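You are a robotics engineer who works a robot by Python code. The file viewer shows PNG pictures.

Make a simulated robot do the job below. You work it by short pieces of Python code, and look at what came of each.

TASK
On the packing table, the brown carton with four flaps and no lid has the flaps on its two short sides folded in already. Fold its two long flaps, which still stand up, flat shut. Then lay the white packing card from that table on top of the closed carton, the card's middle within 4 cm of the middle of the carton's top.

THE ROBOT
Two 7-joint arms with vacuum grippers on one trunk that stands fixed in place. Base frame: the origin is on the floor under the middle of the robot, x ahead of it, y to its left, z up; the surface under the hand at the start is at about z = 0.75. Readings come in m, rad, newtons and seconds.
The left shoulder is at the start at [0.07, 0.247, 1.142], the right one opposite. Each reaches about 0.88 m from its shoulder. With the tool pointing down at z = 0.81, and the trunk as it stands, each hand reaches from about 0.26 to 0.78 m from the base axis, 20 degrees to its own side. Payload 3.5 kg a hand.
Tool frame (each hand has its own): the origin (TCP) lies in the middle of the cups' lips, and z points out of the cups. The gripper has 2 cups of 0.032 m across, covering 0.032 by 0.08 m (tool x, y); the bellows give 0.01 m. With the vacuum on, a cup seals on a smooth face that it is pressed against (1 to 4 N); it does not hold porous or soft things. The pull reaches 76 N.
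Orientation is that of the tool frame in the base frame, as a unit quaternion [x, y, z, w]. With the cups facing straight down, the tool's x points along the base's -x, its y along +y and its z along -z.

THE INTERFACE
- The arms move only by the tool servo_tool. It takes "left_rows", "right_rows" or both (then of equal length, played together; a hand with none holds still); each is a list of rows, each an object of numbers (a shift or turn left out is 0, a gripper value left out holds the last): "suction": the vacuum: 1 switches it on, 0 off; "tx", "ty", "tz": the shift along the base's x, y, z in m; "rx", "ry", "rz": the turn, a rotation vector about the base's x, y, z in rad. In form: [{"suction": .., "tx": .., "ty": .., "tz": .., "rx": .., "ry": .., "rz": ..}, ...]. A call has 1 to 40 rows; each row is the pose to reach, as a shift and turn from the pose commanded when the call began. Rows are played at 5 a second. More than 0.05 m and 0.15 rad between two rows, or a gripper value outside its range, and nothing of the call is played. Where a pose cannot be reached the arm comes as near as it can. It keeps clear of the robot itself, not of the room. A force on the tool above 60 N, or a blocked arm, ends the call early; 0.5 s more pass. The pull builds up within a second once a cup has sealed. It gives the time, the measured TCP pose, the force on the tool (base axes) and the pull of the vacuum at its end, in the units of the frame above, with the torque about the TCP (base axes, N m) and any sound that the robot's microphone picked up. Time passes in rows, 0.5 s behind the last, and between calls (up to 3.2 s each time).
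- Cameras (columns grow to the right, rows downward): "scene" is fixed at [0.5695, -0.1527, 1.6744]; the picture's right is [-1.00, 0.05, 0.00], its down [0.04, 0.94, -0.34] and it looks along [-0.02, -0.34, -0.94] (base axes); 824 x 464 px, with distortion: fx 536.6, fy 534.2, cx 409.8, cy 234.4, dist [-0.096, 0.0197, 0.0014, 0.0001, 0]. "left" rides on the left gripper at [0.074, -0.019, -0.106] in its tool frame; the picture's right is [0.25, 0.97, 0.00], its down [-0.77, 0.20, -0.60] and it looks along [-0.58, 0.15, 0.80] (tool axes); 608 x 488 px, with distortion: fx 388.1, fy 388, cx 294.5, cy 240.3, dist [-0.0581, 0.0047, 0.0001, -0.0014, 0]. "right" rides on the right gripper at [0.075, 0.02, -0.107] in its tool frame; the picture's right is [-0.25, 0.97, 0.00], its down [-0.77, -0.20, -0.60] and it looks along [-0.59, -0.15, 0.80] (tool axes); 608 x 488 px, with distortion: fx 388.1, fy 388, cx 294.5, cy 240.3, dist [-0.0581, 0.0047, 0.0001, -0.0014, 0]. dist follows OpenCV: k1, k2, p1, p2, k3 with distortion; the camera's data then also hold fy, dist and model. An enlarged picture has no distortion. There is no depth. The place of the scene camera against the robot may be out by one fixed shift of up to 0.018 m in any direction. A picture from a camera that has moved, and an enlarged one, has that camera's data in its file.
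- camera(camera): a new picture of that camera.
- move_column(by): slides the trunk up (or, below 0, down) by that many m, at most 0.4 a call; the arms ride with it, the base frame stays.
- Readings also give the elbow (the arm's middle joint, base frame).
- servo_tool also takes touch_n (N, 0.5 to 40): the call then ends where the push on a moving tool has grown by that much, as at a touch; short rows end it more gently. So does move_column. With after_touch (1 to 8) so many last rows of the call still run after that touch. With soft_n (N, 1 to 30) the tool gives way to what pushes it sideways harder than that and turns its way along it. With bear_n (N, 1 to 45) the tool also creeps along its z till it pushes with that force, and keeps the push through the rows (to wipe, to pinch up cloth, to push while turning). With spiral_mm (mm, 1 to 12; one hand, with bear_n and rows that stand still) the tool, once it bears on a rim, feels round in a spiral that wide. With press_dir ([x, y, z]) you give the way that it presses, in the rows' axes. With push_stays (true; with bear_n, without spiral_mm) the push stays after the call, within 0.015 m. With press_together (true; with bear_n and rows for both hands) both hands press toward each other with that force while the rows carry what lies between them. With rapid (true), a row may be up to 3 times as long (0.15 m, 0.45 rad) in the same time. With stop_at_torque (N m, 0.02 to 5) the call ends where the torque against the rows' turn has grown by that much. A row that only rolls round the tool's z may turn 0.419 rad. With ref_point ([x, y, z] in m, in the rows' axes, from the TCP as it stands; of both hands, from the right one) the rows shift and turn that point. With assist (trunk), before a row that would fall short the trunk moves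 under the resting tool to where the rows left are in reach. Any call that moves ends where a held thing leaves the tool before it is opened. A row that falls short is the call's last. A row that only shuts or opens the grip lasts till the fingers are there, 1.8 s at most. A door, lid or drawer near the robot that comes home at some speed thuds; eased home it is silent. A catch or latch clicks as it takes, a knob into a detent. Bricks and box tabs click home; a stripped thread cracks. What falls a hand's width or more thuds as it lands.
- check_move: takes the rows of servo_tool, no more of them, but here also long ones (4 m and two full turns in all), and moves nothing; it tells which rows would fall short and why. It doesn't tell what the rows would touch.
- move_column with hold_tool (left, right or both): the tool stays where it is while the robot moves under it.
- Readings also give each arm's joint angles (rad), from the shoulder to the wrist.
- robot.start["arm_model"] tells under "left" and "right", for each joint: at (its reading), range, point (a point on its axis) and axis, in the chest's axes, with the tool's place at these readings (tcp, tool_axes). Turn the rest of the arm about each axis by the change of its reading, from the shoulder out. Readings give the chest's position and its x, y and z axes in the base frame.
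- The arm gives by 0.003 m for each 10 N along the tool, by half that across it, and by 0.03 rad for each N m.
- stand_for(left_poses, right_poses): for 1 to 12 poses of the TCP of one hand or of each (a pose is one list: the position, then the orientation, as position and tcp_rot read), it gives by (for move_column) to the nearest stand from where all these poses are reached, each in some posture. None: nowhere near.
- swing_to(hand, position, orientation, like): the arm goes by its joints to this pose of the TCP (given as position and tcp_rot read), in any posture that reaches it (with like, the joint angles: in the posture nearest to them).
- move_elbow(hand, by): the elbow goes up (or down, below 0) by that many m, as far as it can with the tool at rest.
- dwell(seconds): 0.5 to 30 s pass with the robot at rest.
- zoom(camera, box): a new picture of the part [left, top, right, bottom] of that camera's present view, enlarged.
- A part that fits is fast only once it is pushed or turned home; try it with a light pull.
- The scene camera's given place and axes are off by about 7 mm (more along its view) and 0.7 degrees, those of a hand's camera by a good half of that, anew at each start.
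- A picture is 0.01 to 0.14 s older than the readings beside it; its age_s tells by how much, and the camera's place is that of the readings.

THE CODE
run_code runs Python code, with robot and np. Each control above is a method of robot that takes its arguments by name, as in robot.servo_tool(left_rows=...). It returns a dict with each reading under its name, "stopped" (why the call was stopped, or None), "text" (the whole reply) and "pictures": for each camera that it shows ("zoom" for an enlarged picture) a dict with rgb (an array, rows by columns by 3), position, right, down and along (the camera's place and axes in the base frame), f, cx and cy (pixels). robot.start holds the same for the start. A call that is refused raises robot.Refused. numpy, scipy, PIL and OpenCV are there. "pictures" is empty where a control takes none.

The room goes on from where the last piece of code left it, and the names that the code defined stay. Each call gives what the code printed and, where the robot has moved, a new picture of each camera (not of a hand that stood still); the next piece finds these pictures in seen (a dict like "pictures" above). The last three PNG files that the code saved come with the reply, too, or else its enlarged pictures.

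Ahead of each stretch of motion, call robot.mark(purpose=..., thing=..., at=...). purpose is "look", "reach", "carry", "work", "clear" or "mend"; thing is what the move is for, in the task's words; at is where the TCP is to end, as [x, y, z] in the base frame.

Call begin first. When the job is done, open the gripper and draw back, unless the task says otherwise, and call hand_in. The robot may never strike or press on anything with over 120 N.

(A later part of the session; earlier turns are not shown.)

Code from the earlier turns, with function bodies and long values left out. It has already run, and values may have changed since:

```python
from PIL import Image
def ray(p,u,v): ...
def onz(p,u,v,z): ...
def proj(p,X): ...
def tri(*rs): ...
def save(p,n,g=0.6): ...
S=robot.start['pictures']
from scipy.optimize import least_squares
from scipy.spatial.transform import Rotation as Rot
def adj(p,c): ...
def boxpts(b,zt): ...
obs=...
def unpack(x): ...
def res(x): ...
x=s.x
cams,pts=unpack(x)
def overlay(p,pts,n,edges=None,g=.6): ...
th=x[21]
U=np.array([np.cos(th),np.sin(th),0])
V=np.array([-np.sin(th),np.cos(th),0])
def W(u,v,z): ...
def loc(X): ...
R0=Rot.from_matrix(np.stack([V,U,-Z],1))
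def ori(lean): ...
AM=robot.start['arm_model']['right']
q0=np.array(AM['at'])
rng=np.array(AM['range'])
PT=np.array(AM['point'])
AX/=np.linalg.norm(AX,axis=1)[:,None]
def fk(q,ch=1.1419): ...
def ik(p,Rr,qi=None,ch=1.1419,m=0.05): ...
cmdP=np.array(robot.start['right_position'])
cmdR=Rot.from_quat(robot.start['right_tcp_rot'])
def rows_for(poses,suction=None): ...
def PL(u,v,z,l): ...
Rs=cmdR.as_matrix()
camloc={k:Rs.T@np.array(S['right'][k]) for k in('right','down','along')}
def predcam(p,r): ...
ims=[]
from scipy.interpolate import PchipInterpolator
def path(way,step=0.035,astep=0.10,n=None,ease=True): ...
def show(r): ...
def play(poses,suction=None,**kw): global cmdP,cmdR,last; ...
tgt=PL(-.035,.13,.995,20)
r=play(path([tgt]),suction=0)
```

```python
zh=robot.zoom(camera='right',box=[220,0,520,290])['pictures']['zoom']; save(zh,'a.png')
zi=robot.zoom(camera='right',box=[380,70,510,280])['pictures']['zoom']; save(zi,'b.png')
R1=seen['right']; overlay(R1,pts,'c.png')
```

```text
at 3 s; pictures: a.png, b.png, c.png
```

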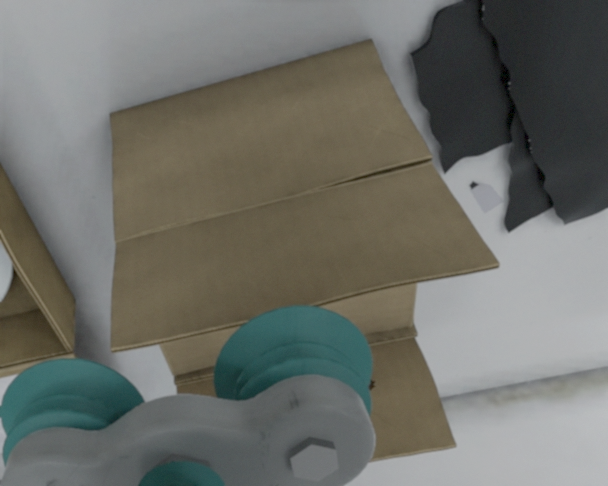

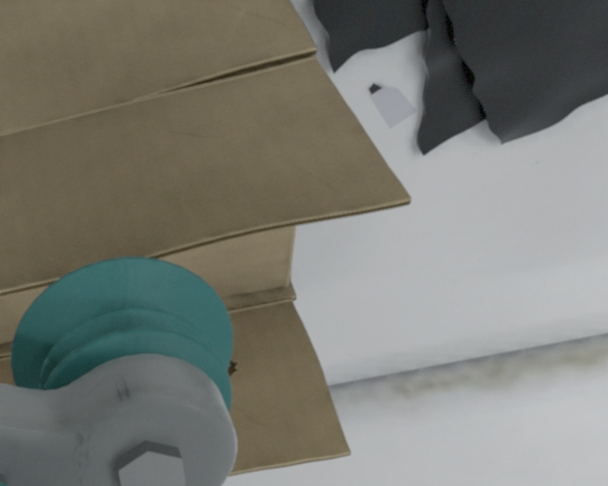

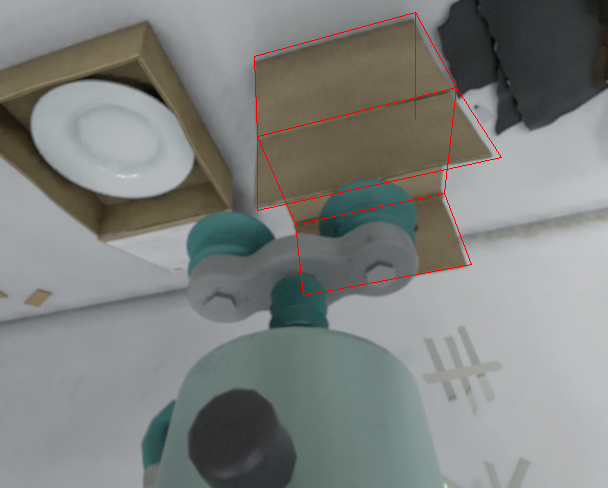

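```python
obs+=[('r',zh,'Bmn',(111,114)),('r',zh,'Bpn',(372,39)),('r',zh,'Tmn',(116,241)),('r',zh,'Tpn',(431,158)),('r',zh,'Fmn',(111,349)),('r',zh,'Fpn',(498,265)),('r',zh,'Tpf',(416,336)),('r',zh,'Fpf',(455,446)),('r',zh,'Tmf',(175,383)),
 ('r',R1,'p0',(139,58)),('r',R1,'p0b',(148,21))]
for k_,uv in (('Bmn',0),): pass
s=least_squares(res,x,loss='soft_l1',f_scale=2.); x2=s.x
print(s.cost); print(x2[:18]); print('zt',x2[18]); print('box',x2[19:28]); print('card',x2[28:33])
print(np.round(s.fun,1))
cams,pts=unpack(x2)
from collections import defaultdict
by=defaultdict(list)
for c,p,n,uv in obs: by[n].append(ray(adj(p,cams[c]),*uv))
for n,rs in by.items():
    if len(rs)>1:
        X,e=tri(*rs); print(n,loc(X),e,loc(pts[n]))
```

```text
45.69218300655436
[ 0.0015 -0.0057 -0.0063 -0.006  -0.0089 -0.0113  0.0005  0.0005 -0.0005
 -0.0019  0.0073 -0.0146  0.0006 -0.0039  0.0022 -0.0054 -0.0017 -0.0037]
zt 0.7547815859007476
box [ 0.6635 -0.5225  0.7847  0.1372  0.115   0.0991  0.0749  0.1916 -0.0737]
card [ 0.5805 -0.2766  0.4406  0.1252  0.0746]
[-0.1 -0.   0.1 -0.4 -0.7 -1.6 -0.2 -0.7  1.1 -0.4 -1.6 -0.  -2.   1.
 -0.7 -0.5  0.6  1.6  2.7  0.5 -0.6  0.4 -0.1 -1.3  0.2 -0.2  0.6  0.4
  0.   0.1  0.1 -0.1 -0.2  0.  -0.5  0.1 -0.  -0.2  0.2 -0.5 -0.5 -0.5
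  0.3  0.6 -0.1 -0.3  0.9  0.6 -1.2  1.9 -0.9  0.3 -0.5  1.1  1.3  0.4
 -0.1  0.5 -0.7 -0.4  0.4 -0.7 -1.7  0.2  1.9  3.3  0.4  1.7  0.8 -0.2
 -2.6 -2.9 -1.2 -1.2  2.  -0.3 -1.7 -1.2  1.1 -0.1  0.1 -0.6 -0.6 -0.7
 -1.1 -1.4  0.2  0.2 -0.2 -0.4  1.5 -2.9  0.2 -1.3  0.7 -1.1 -0.3 -0.7
  0.5]
Bmn [-0.0737  0.056   0.7554] [0.0001, 0.0005, 0.0004] [-0.0739  0.0555  0.7548]
Bpn [0.0635 0.0543 0.7544] [0.0005, 0.0005] [0.0633 0.0544 0.7548]
Tpn [0.0634 0.0545 0.8516] [0.0002, 0.0002] [0.0633 0.0544 0.8539]
Tpf [ 0.0636 -0.0607  0.8556] [0.0005, 0.0005] [ 0.0624 -0.0606  0.8539]
Tmf [-0.0755 -0.0568  0.8558] [0.0001, 0.0001] [-0.0748 -0.0595  0.8539]
Fpf [ 0.0604 -0.0532  0.9301] [0.0002, 0.0002] [ 0.0604 -0.055   0.9286]
Fmn [-0.0735  0.0667  0.9242] [0.0006, 0.0006] [-0.0718  0.0697  0.9274]
Fpn [0.0627 0.065  0.9244] [0.0001, 0.0001] [0.0614 0.0687 0.9274]
Tmn [-0.0733  0.0545  0.8533] [0.0003, 0.0003] [-0.0739  0.0555  0.8539]
c0 [0.1573 0.1723 0.7546] [0.0002, 0.0002, 0.0003] [0.157  0.1726 0.7558]
c1 [0.0394 0.2157 0.7558] [0.0, 0.0] [0.0395 0.2158 0.7558]
c2 [0.0651 0.286  0.7565] [0.0, 0.0] [0.0652 0.2858 0.7558]
c3 [0.1826 0.2427 0.7558] [0.0003, 0.0004, 0.0004] [0.1827 0.2427 0.7558]
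p0 [-0.1412  0.1135  0.8054] [0.0012, 0.0017, 0.0006] [-0.1412  0.114   0.8064]
p0b [-0.1414  0.1152  0.7563] [0.0003, 0.0004, 0.0005] [-0.1412  0.114   0.7548]
p1 [-0.3092  0.1166  0.8013] [0.0008, 0.0008] [-0.3074  0.119   0.8064]
at 3 s; pictures: none, as the robot has not moved
```

```python
u0=-.005
def nearpose(phi,l,r=.060,t=.002):
    a=np.radians(phi); b=np.radians(l)
    E=np.array([.0535,.853])+r*np.array([-np.sin(a),np.cos(a)])+t*np.array([np.cos(a),np.sin(a)])
    T=E-.016*np.array([-np.cos(b),np.sin(b)])
    return PL(u0,T[0],T[1],l)
fl=lambda p:[float(a) for a in p]
pre=nearpose(-22,20); print(loc(pre[0]))
robot.mark(purpose='reach',thing='near long flap of the carton',at=fl(pre[0]))
r=play(path([PL(-.012,.11,.925,20),pre],step=.025))
arc=[nearpose(p,20) for p in np.arange(-16,51,6)]
robot.mark(purpose='work',thing='near long flap of the carton',at=fl(nearpose(90,0)[0]))
r=play(arc,touch_n=8)
zj=robot.zoom(camera='scene',box=[270,120,430,280])['pictures']['zoom']; overlay(adj(zj,cams['s']),pts,'a.png')
```

```text
[-0.005   0.0929  0.9024]
t 4.8 stopped None loc [-0.0055  0.0936  0.9011] lean 19.8 Fuvz [-0.1 -0.8 -0.2] M [0.0, -0.03, 0.01] pull 0.1 q [2.089, -0.129, -0.73, 1.649, -0.503, -0.222, 0.77] chest 1.1419
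t 8.2 stopped None loc [-0.0047  0.0249  0.8875] lean 19.9 Fuvz [ 0.8 -0.4  0.2] M [-0.02, 0.02, -0.01] pull 0.0 q [1.979, 0.03, -0.719, 1.34, -0.494, -0.351, 0.787] chest 1.1419
at 8 s; pictures: scene, right, a.png
```

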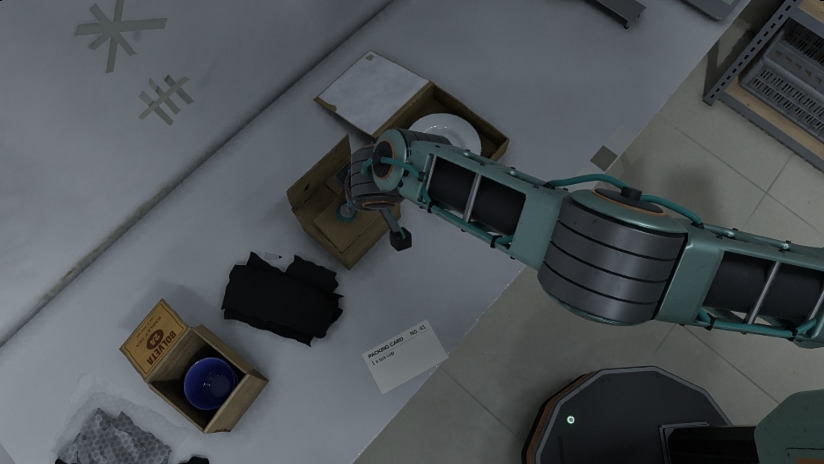

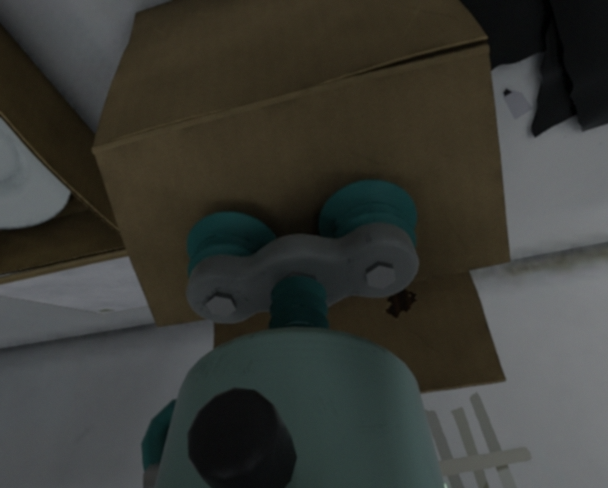

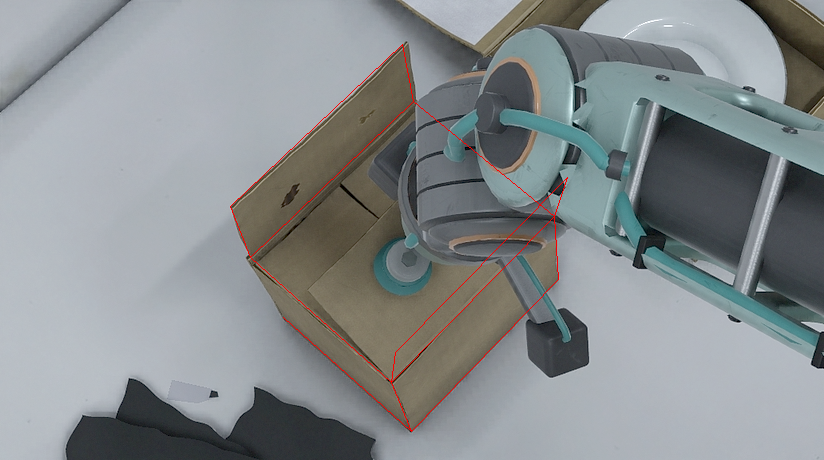

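```python
arc=[nearpose(p,l) for p,l in [(56,18),(62,15),(68,12),(74,9),(79,6),(83,4),(86,2),(88,1),(90,0),(92,0),(94,0),(96,0),(98,0)]]
print([loc(a[0]) for a in arc[-5:]])
r=play(arc,touch_n=4)
zj=robot.zoom(camera='scene',box=[270,120,430,280])['pictures']['zoom']; overlay(adj(zj,cams['s']),pts,'a.png')
```

```text
[array([-0.005 ,  0.0095,  0.855 ]), array([-0.005 ,  0.0095,  0.8529]), array([-0.005 ,  0.0095,  0.8508]), array([-0.005 ,  0.0096,  0.8487]), array([-0.005 ,  0.0098,  0.8466])]
t 11.4 stopped None loc [-0.0052  0.011   0.8483] lean 0.1 Fuvz [-0.9  0.6  3.4] M [0.03, -0.04, 0.0] pull 0.0 q [1.792, 0.351, -0.454, 0.784, -0.627, -0.911, 0.859] chest 1.142
heard: thud
at 11 s; pictures: scene, right, a.png
```

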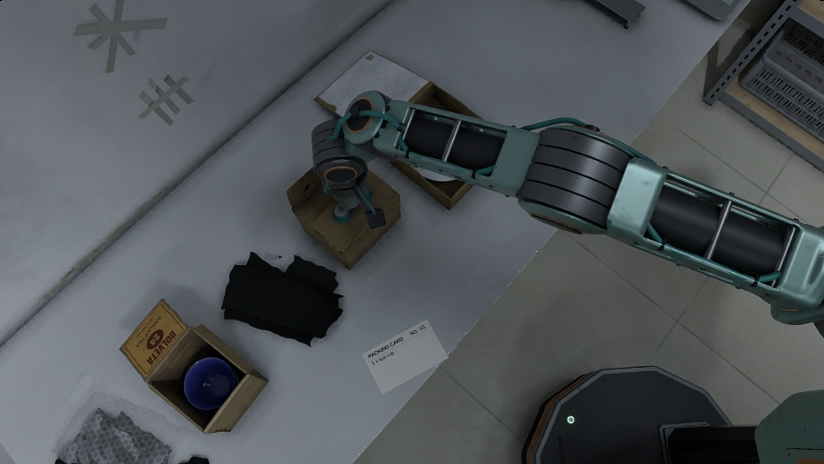

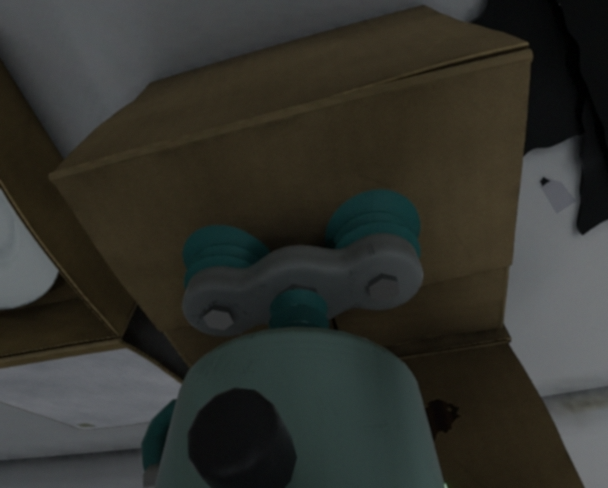

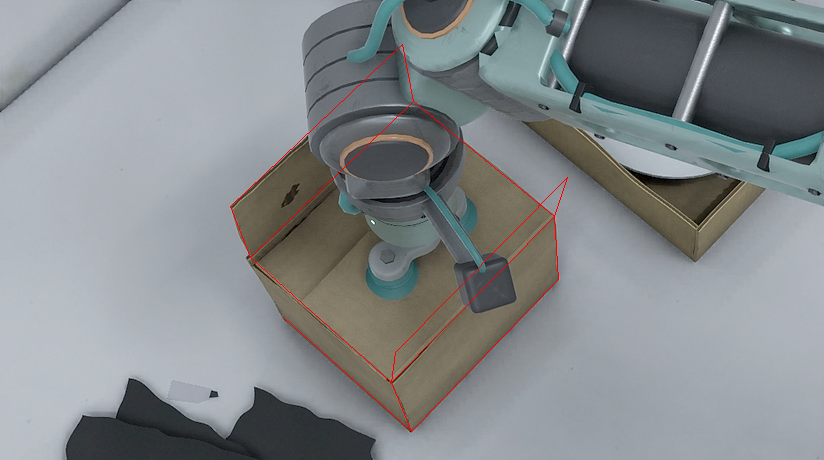

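```python
def farpose(phi,l,r=.058,t=.002):
    a=np.radians(phi); b=np.radians(l)
    E=np.array([-.058,.856])+r*np.array([np.sin(a),np.cos(a)])+t*np.array([-np.cos(a),np.sin(a)])
    T=E-.016*np.array([np.cos(b),-np.sin(b)])
    return PL(u0,T[0],T[1],l)
pre=farpose(-8,23); print(loc(pre[0]))
robot.mark(purpose='reach',thing='far long flap of the carton',at=fl(pre[0]))
r=play(path([PL(u0,.010,.872,1),PL(u0,.004,.92,12),PL(u0,-.02,.953,19)],step=.025,astep=.07))
zj=robot.zoom(camera='scene',box=[270,120,430,280])['pictures']['zoom']; overlay(adj(zj,cams['s']),pts,'a.png')
```

```text
[-0.005  -0.0828  0.9194]
t 13.3 stopped None loc [-0.0055 -0.0191  0.9546] lean 18.8 Fuvz [-0.  -1.1 -0.9] M [0.01, -0.02, -0.01] pull 0.0 q [2.016, 0.133, -0.752, 1.098, -0.592, -0.576, 0.831] chest 1.1422
at 13 s; pictures: scene, right, a.png
```

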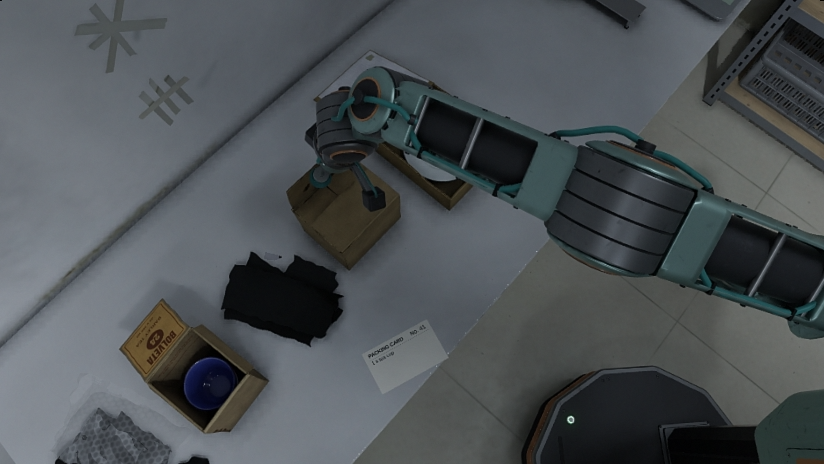

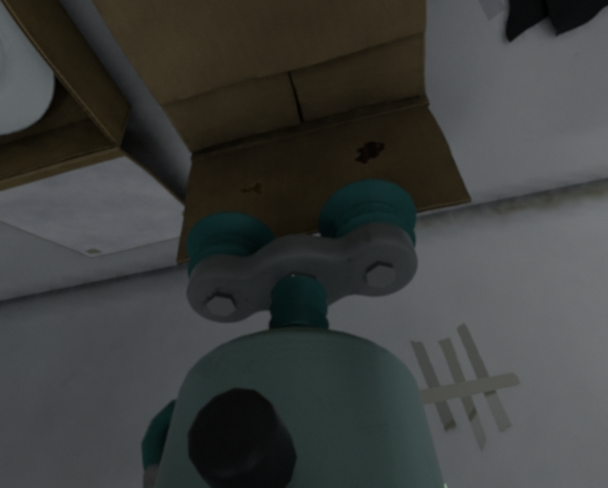

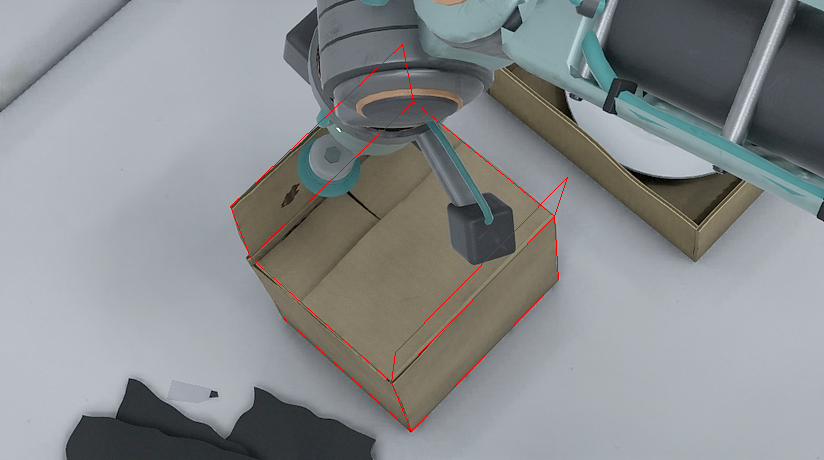

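```python
pre=farpose(-8,23)
app=path([PL(u0,-.06,.953,22),PL(u0,-.082,.941,23),pre],step=.02)
arc=[farpose(p,np.interp(p,[0,45,86],[23,15,1]),r=.059) for p in [-1,6,13,20,27,34,41,48,55,62,68,74,79,83]]
ck=robot.check_move(right_rows=rows_for(app+arc+[farpose(90,0,.059),farpose(97,0,.059)]))['text']; print(ck)
if ck.startswith('every'):
    r=play(app)
    robot.mark(purpose='work',thing='far long flap of the carton',at=fl(farpose(90,0,.059)[0]))
    r=play(arc,touch_n=5)
zj=robot.zoom(camera='scene',box=[270,120,430,280])['pictures']['zoom']; overlay(adj(zj,cams['s']),pts,'a.png')
```

```text
every row is in reach
t 15.1 stopped None loc [-0.0051 -0.0833  0.9179] lean 22.8 Fuvz [ 0.3 -0.9  0.1] M [0.0, 0.02, 0.01] pull 0.0 q [1.822, 0.295, -0.651, 0.703, -0.511, -0.674, 0.846] chest 1.1422
t 19.6 stopped None loc [-0.0051 -0.0142  0.8654] lean 1.9 Fuvz [0.  0.3 0.3] M [0.0, -0.01, 0.0] pull 0.1 q [1.752, 0.403, -0.393, 0.616, -0.604, -1.016, 0.853] chest 1.1422
at 20 s; pictures: scene, right, a.png
```

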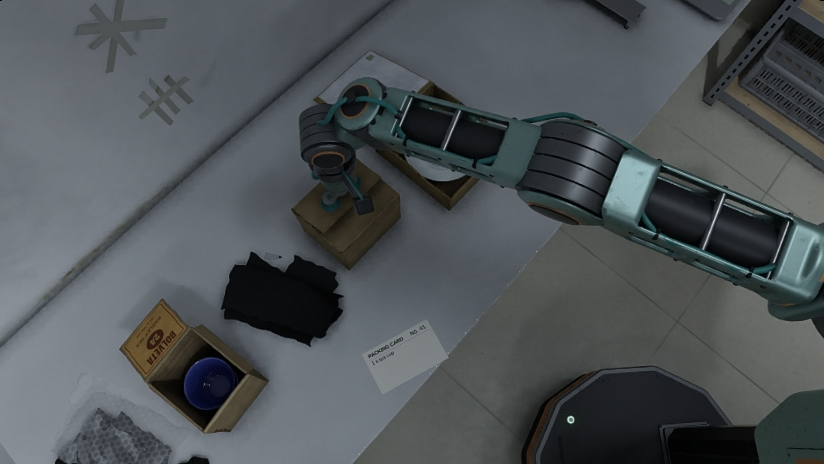

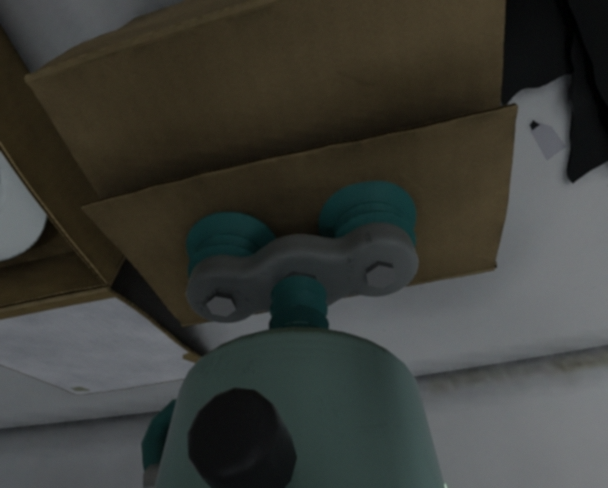

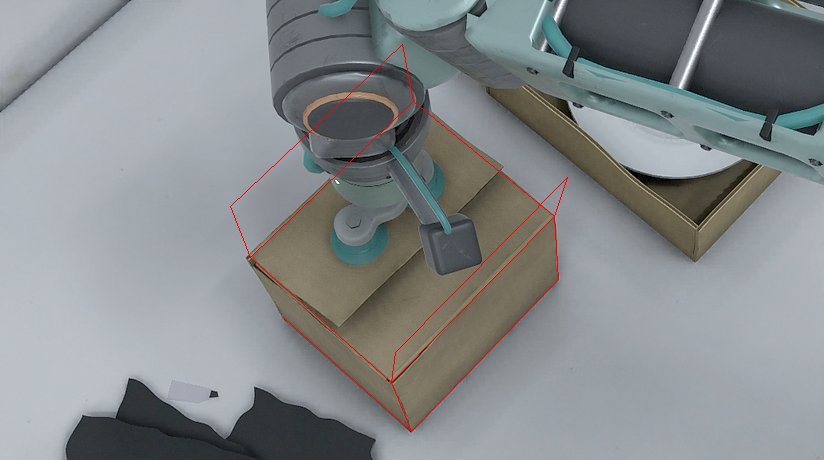

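```python
r=play([PL(u0,-.015,z,l) for z,l in [(.863,1.5),(.861,1),(.859,.5),(.857,0),(.855,0),(.853,0),(.851,0),(.849,0)]],touch_n=4)
zj=robot.zoom(camera='scene',box=[270,120,430,280])['pictures']['zoom']; save(zj,'a.png')
cc=np.mean([pts['c%d'%i] for i in range(4)],0); print(cc,loc(cc),np.degrees(x2[30]))
```

```text
t 21.5 stopped None loc [-0.004  -0.015   0.8515] lean 0.0 Fuvz [0.6 0.7 3.7] M [0.0, 0.0, 0.04] pull 0.0 q [1.674, 0.436, -0.311, 0.497, -0.599, -1.096, 0.859] chest 1.1414
heard: thud
[ 0.5805 -0.2766  0.7558] [0.1111 0.2292 0.7558] 25.24334128862546
at 22 s; pictures: scene, right, a.png
```

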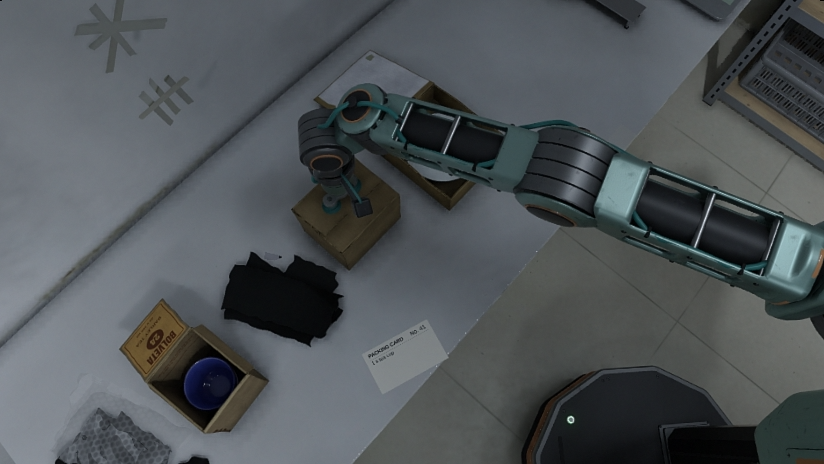

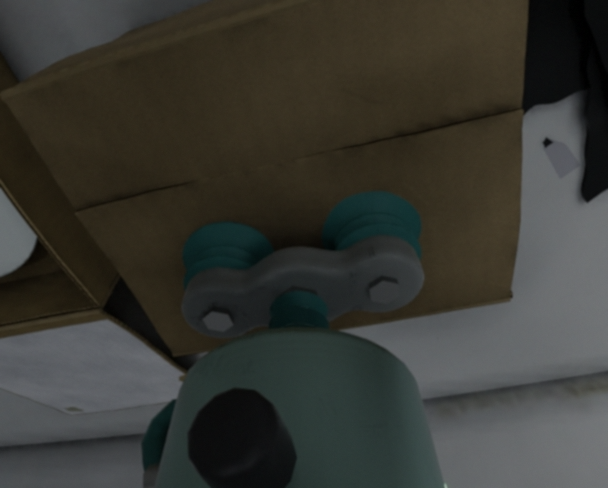

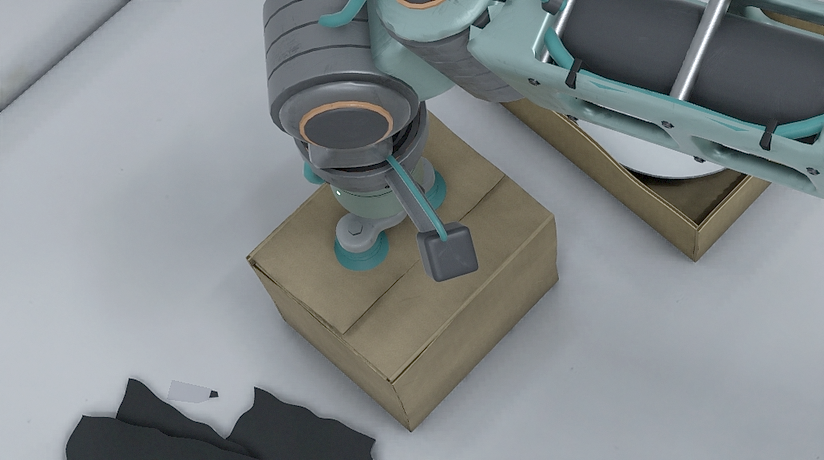

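```python
Rc=Rot.from_rotvec([0,0,np.radians(25.5)-th])*R0
cc=np.array([.5805,-.2755,.756])
way=[PL(u0+.001,-.012,.878,0),(W(.04,.09,.905),Rot.from_rotvec([0,0,-.15])*R0),(np.array([.586,-.293,.86]),Rc),(cc+[0,0,.045],Rc)]
pp=path(way,step=.032)
ck=robot.check_move(right_rows=rows_for(pp+[(cc-[0,0,.008],Rc)]))['text']; print(ck)
if ck.startswith('every'):
    robot.mark(purpose='reach',thing='white packing card',at=fl(cc))
    r=play(pp)
    zj=robot.zoom(camera='scene',box=[270,120,430,280])['pictures']['zoom']; save(zj,'a.png')
    overlay(adj(robot.camera(camera='right')['pictures']['right'],cams['r']),pts,'b.png',edges=[('c0','c1'),('c1','c2'),('c2','c3'),('c3','c0')])
```

```text
every row is in reach
t 25.1 stopped None loc [0.1122 0.2309 0.8019] lean -0.1 Fuvz [-0.1 -0.5  0.2] M [0.0, 0.02, 0.03] pull 0.2 q [1.976, -0.201, -0.414, 1.546, -0.503, -0.419, 1.351] chest 1.1416
at 25 s; pictures: scene, right, a.png, b.png
```

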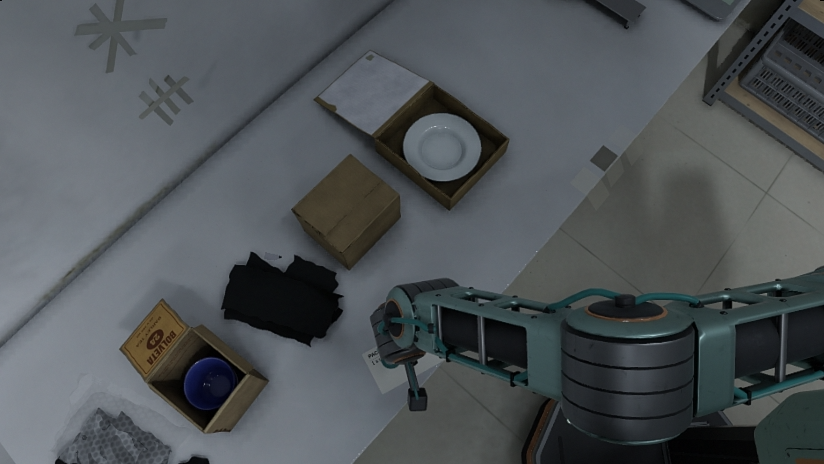

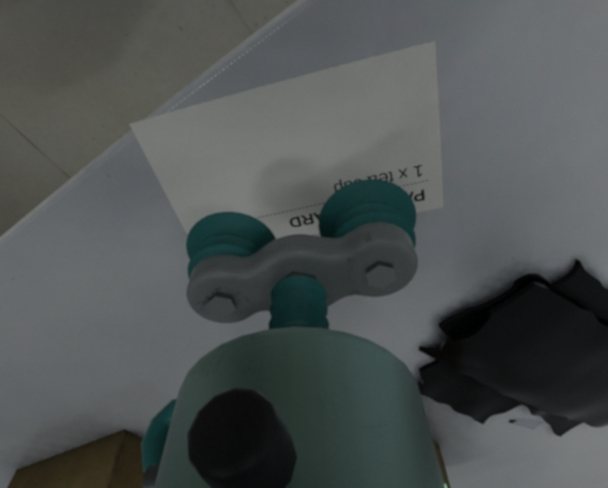

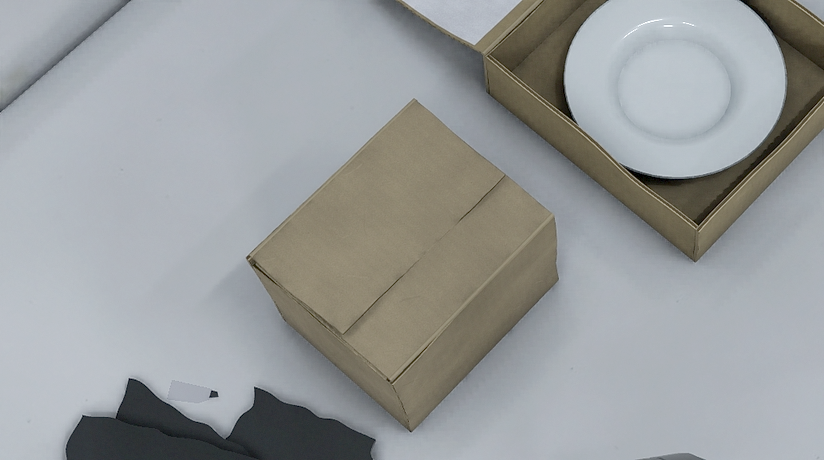

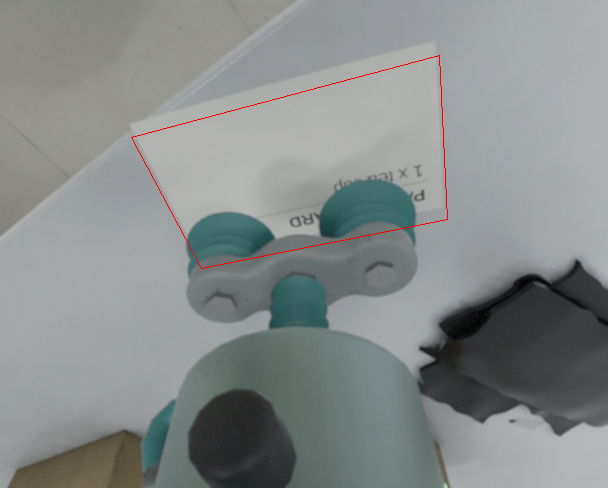

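```python
R2=seen['right']
c2=onz(R2,130,124,.753); c3=onz(R2,435,41,.753); c0=onz(R2,443,207,.753)
cm=(c2+c0)/2; print(cm,np.linalg.norm(c3-c2),np.linalg.norm(c0-c3),np.degrees(np.arctan2(*(c3-c2)[1::-1])))
assert np.linalg.norm(cm[:2]-cc[:2])<.012
g=np.array([cm[0],cm[1],0])
robot.mark(purpose='reach',thing='white packing card',at=fl(g+[0,0,.751]))
pp=[(g+[0,0,z],Rc) for z in [.79,.78,.77,.765,.76,.757,.754,.752,.75,.748,.746,.744]]
r=play(pp,suction=1,touch_n=2.5)
```

```text
[ 0.5806 -0.2724  0.753 ] 0.12392063658248392 0.07452099230340221 25.94432813689736
t 28.5 stopped stopped in row 11 (right hand): the force on the tool changed by as much as was asked; the commanded pose now lies on the row's line, as far along as the tool got loc [0.115  0.2329 0.7501] lean 0.0 Fuvz [ 0.2 -0.1  1. ] M [0.02, 0.0, -0.01] pull 8.1 q [1.861, -0.182, -0.389, 1.475, -0.456, -0.372, 1.36] chest 1.1416
at 28 s; pictures: scene, right
```

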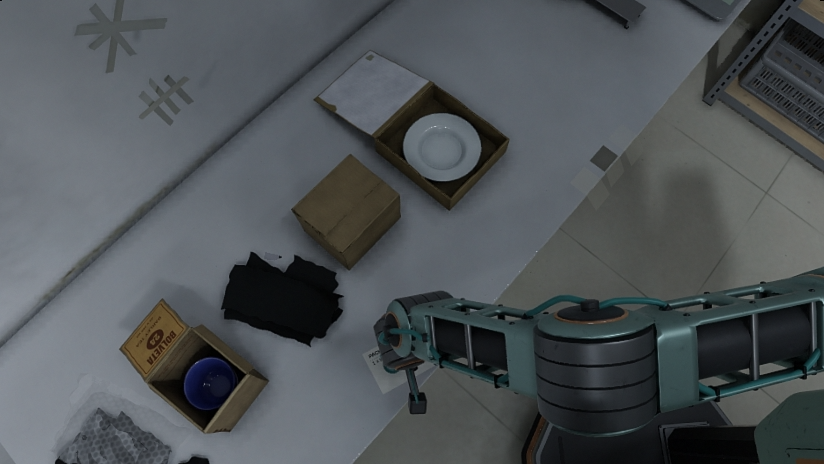

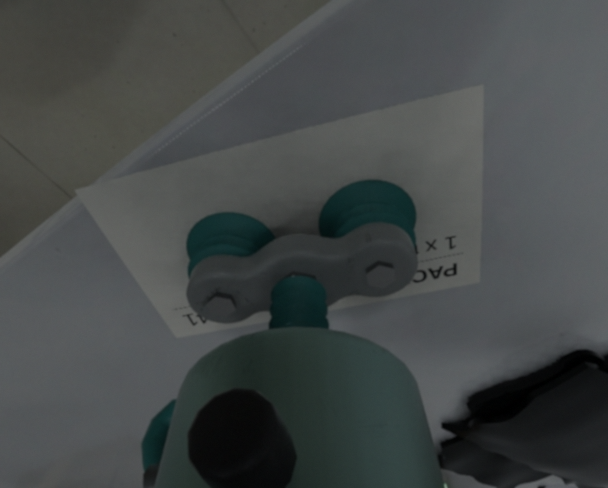

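```python
ut,vt=-.004,-.001
way=[(g+[0,0,.785],Rc),(g+[.008,-.025,.862],Rc),(W(.04,.10,.90),Rot.from_rotvec([0,0,-.13])*R0),PL(ut+.003,vt+.012,.895,0),PL(ut,vt,.878,0)]
pp=path(way,step=.028)
ck=robot.check_move(right_rows=rows_for(pp+[PL(ut,vt,.852,0)]))['text']; print(ck,len(pp))
if ck.startswith('every'):
    robot.mark(purpose='carry',thing='white packing card',at=fl(W(ut,vt,.858)))
    r=play(pp,suction=1)
    zj=robot.zoom(camera='scene',box=[270,120,430,280])['pictures']['zoom']; save(zj,'a.png')
```

```text
every row is in reach 18
t 32.5 stopped None loc [-0.0031 -0.0012  0.8767] lean -0.1 Fuvz [ 0.2  0.1 -0.1] M [0.0, -0.02, 0.0] pull 7.8 q [1.808, 0.384, -0.424, 0.696, -0.648, -1.014, 0.874] chest 1.1411
at 33 s; pictures: scene, right, a.png
```

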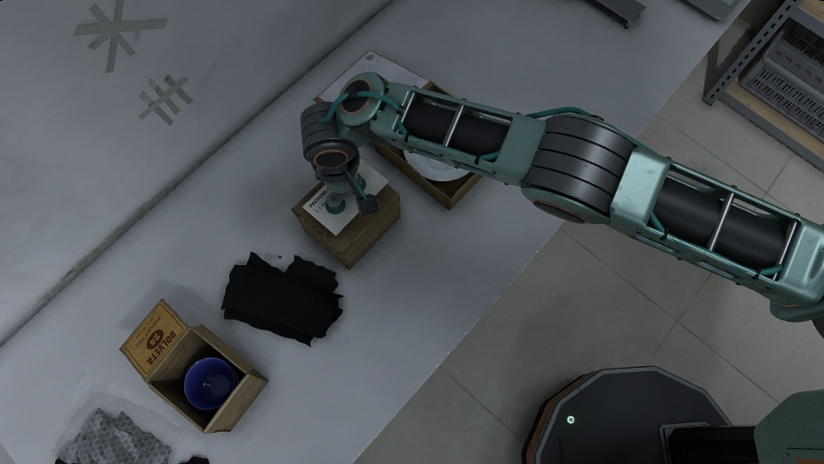

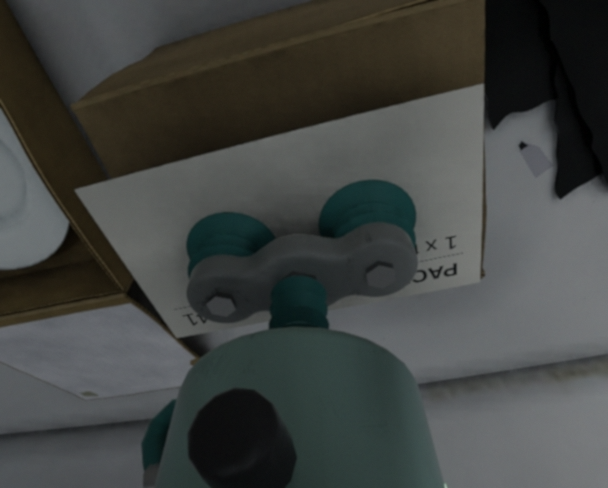

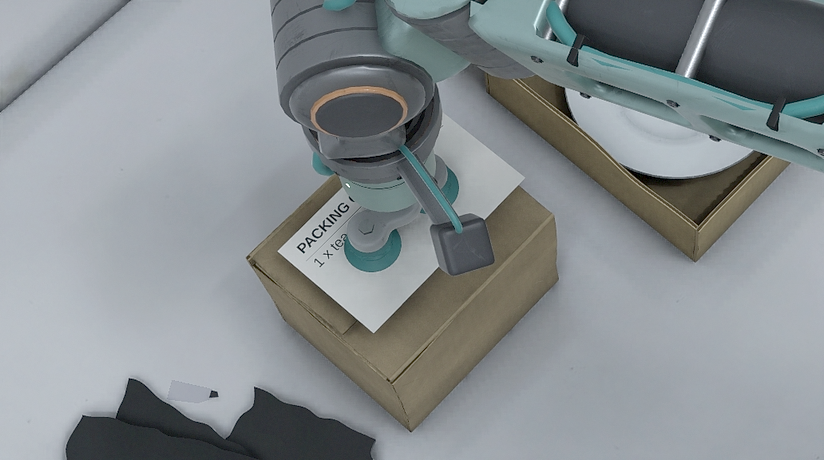

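```python
r=play([PL(ut+.001,vt,z,0) for z in [.872,.867,.863,.861,.859,.8575,.856,.8545]],suction=1,touch_n=2.5)
if r['right_position'][2]<.862:
    end=PL(-.03,.16,1.02,10)
    robot.mark(purpose='clear',thing='white packing card',at=fl(end[0]))
    r=play([(cmdP,cmdR)]*2,suction=0)
    if r['right_pull']<1:
        r=play(path([PL(ut+.001,vt+.001,.885,0),PL(-.008,.04,.95,3),end],step=.028),suction=0)
zj=robot.zoom(camera='scene',box=[270,120,430,280])['pictures']['zoom']; save(zj,'a.png')
```

```text
t 34.8 stopped stopped in row 8 (right hand): the force on the tool changed by as much as was asked; the commanded pose now lies on the row's line, as far along as the tool got loc [-0.0039 -0.0012  0.8569] lean -0.1 Fuvz [ 0.1 -0.4  0.5] M [0.0, -0.01, -0.04] pull 7.9 q [1.763, 0.389, -0.403, 0.67, -0.627, -0.998, 0.864] chest 1.1411
t 35.6 stopped None loc [-0.0039 -0.0014  0.8567] lean -0.1 Fuvz [ 0.6 -1.1  0.3] M [-0.02, -0.01, 0.0] pull 0.1 q [1.763, 0.389, -0.401, 0.668, -0.627, -0.998, 0.864] chest 1.1411
t 38.4 stopped None loc [-0.0297  0.1614  1.0212] lean 10.2 Fuvz [ 0.2  0.4 -1. ] M [0.0, -0.01, 0.0] pull 0.0 q [2.389, -0.19, -0.819, 1.817, -0.698, -0.517, 0.71] chest 1.1409
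at 38 s; pictures: scene, right, a.png
```

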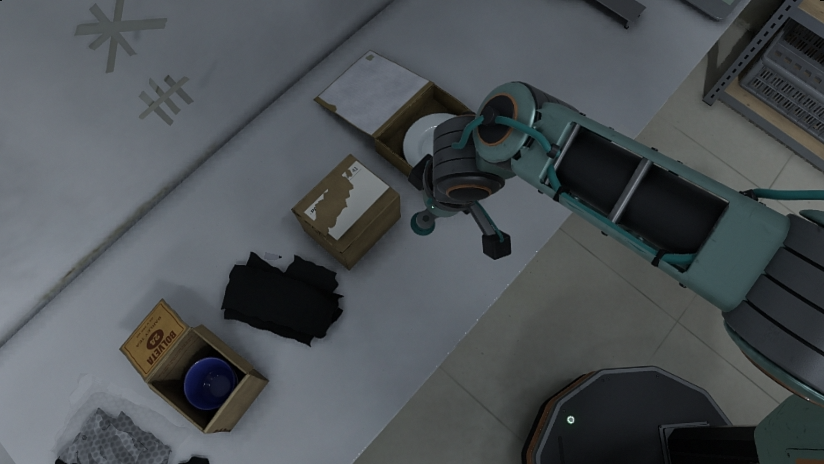

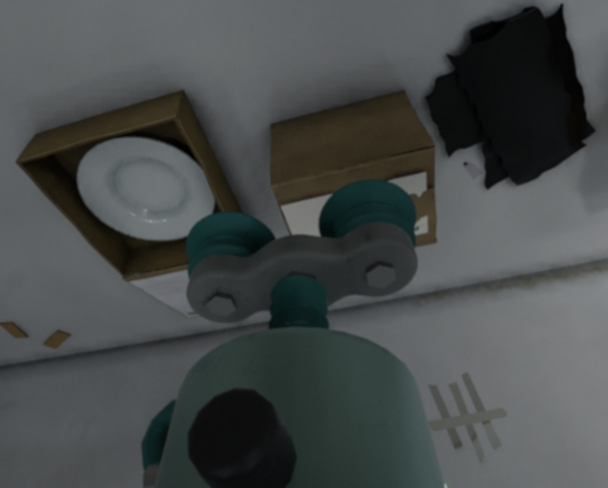

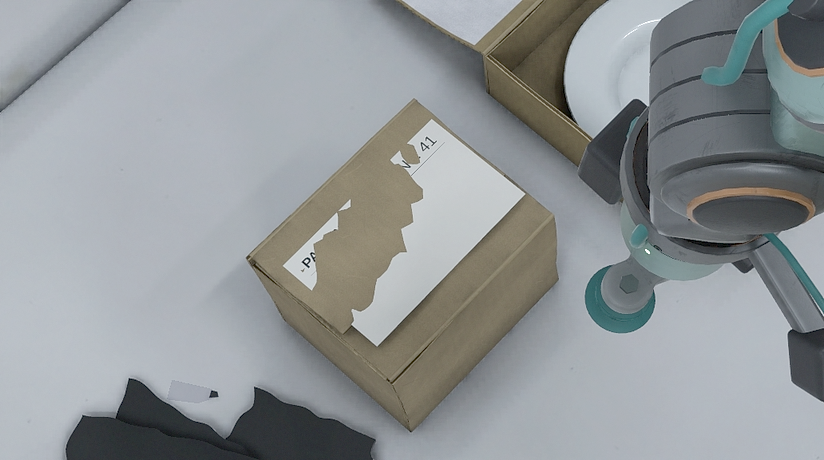

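```python
zk=robot.zoom(camera='scene',box=[285,150,410,250])['pictures']['zoom']; save(zk,'a.png')
zl=robot.zoom(camera='right',box=[260,120,450,260])['pictures']['zoom']; save(zl,'b.png')
r=robot.dwell(seconds=1.0); show(r)
zm=robot.zoom(camera='scene',box=[285,150,410,250])['pictures']['zoom']; save(zm,'c.png')
A=adj(zj,cams['s'])
card=np.array([onz(A,*q,.857) for q in [(283,265),(432,119),(526,194),(377,347)]])
top=np.array([onz(A,*q,.856) for q in [(247,258),(415,99),(555,215),(392,382)]])
print([loc(a) for a in card],[loc(a) for a in top]); print('offset',card.mean(0)-top.mean(0))
print((np.abs(zk['rgb'].astype(int)-zm['rgb']).max(2)>25).sum())
```

```text
t 39.4 stopped None loc [-0.0302  0.1607  1.0197] lean 10.1 Fuvz [ 0.4 -0.   0.2] M [-0.03, 0.04, 0.03] pull 0.1 q [2.388, -0.188, -0.817, 1.813, -0.698, -0.518, 0.712] chest 1.1409
[array([ 0.0536, -0.0409,  0.857 ]), array([-0.0722, -0.0409,  0.857 ]), array([-0.0724,  0.0349,  0.857 ]), array([0.0541, 0.0352, 0.857 ])] [array([ 0.0641, -0.0603,  0.856 ]), array([-0.0757, -0.0584,  0.856 ]), array([-0.0739,  0.0565,  0.856 ]), array([0.0634, 0.0558, 0.856 ])]
offset [-0.0017 -0.0036  0.001 ]
4501
at 39 s; pictures: scene, a.png, b.png, c.png
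```

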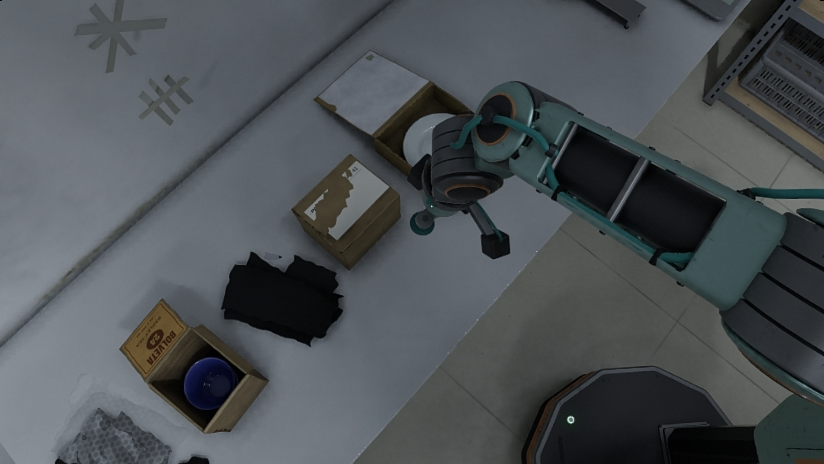

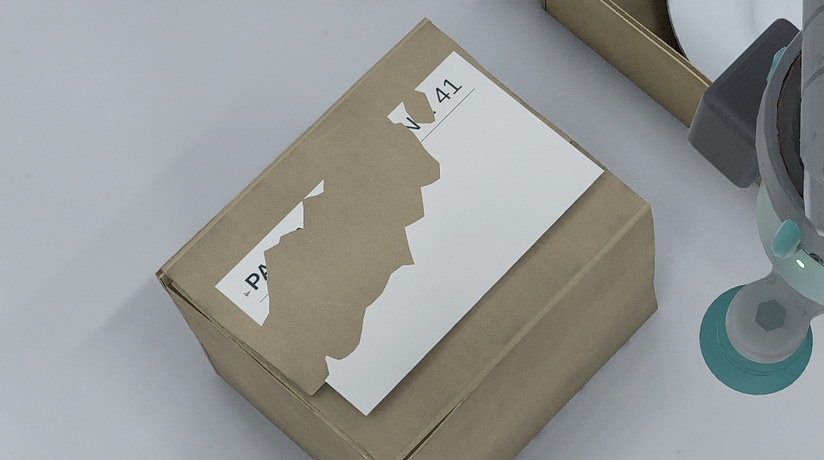

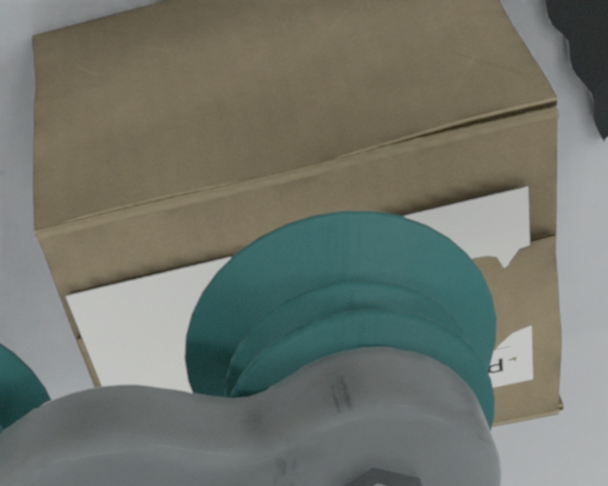

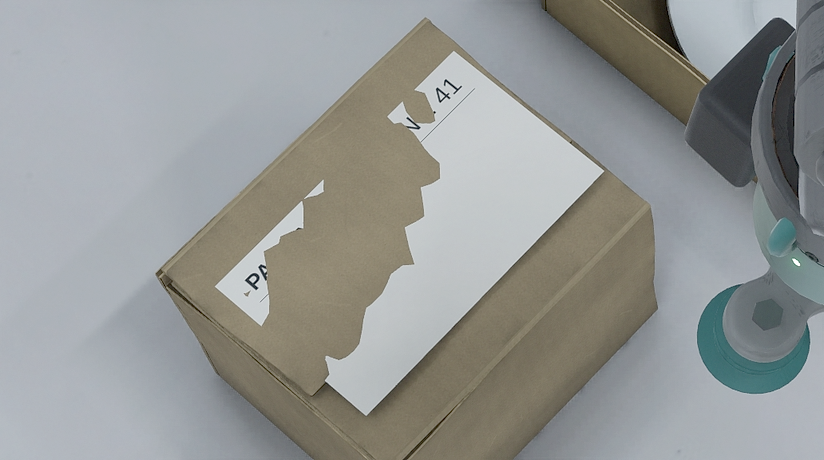

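Request:
hand_in()

```text
Handed in.
```

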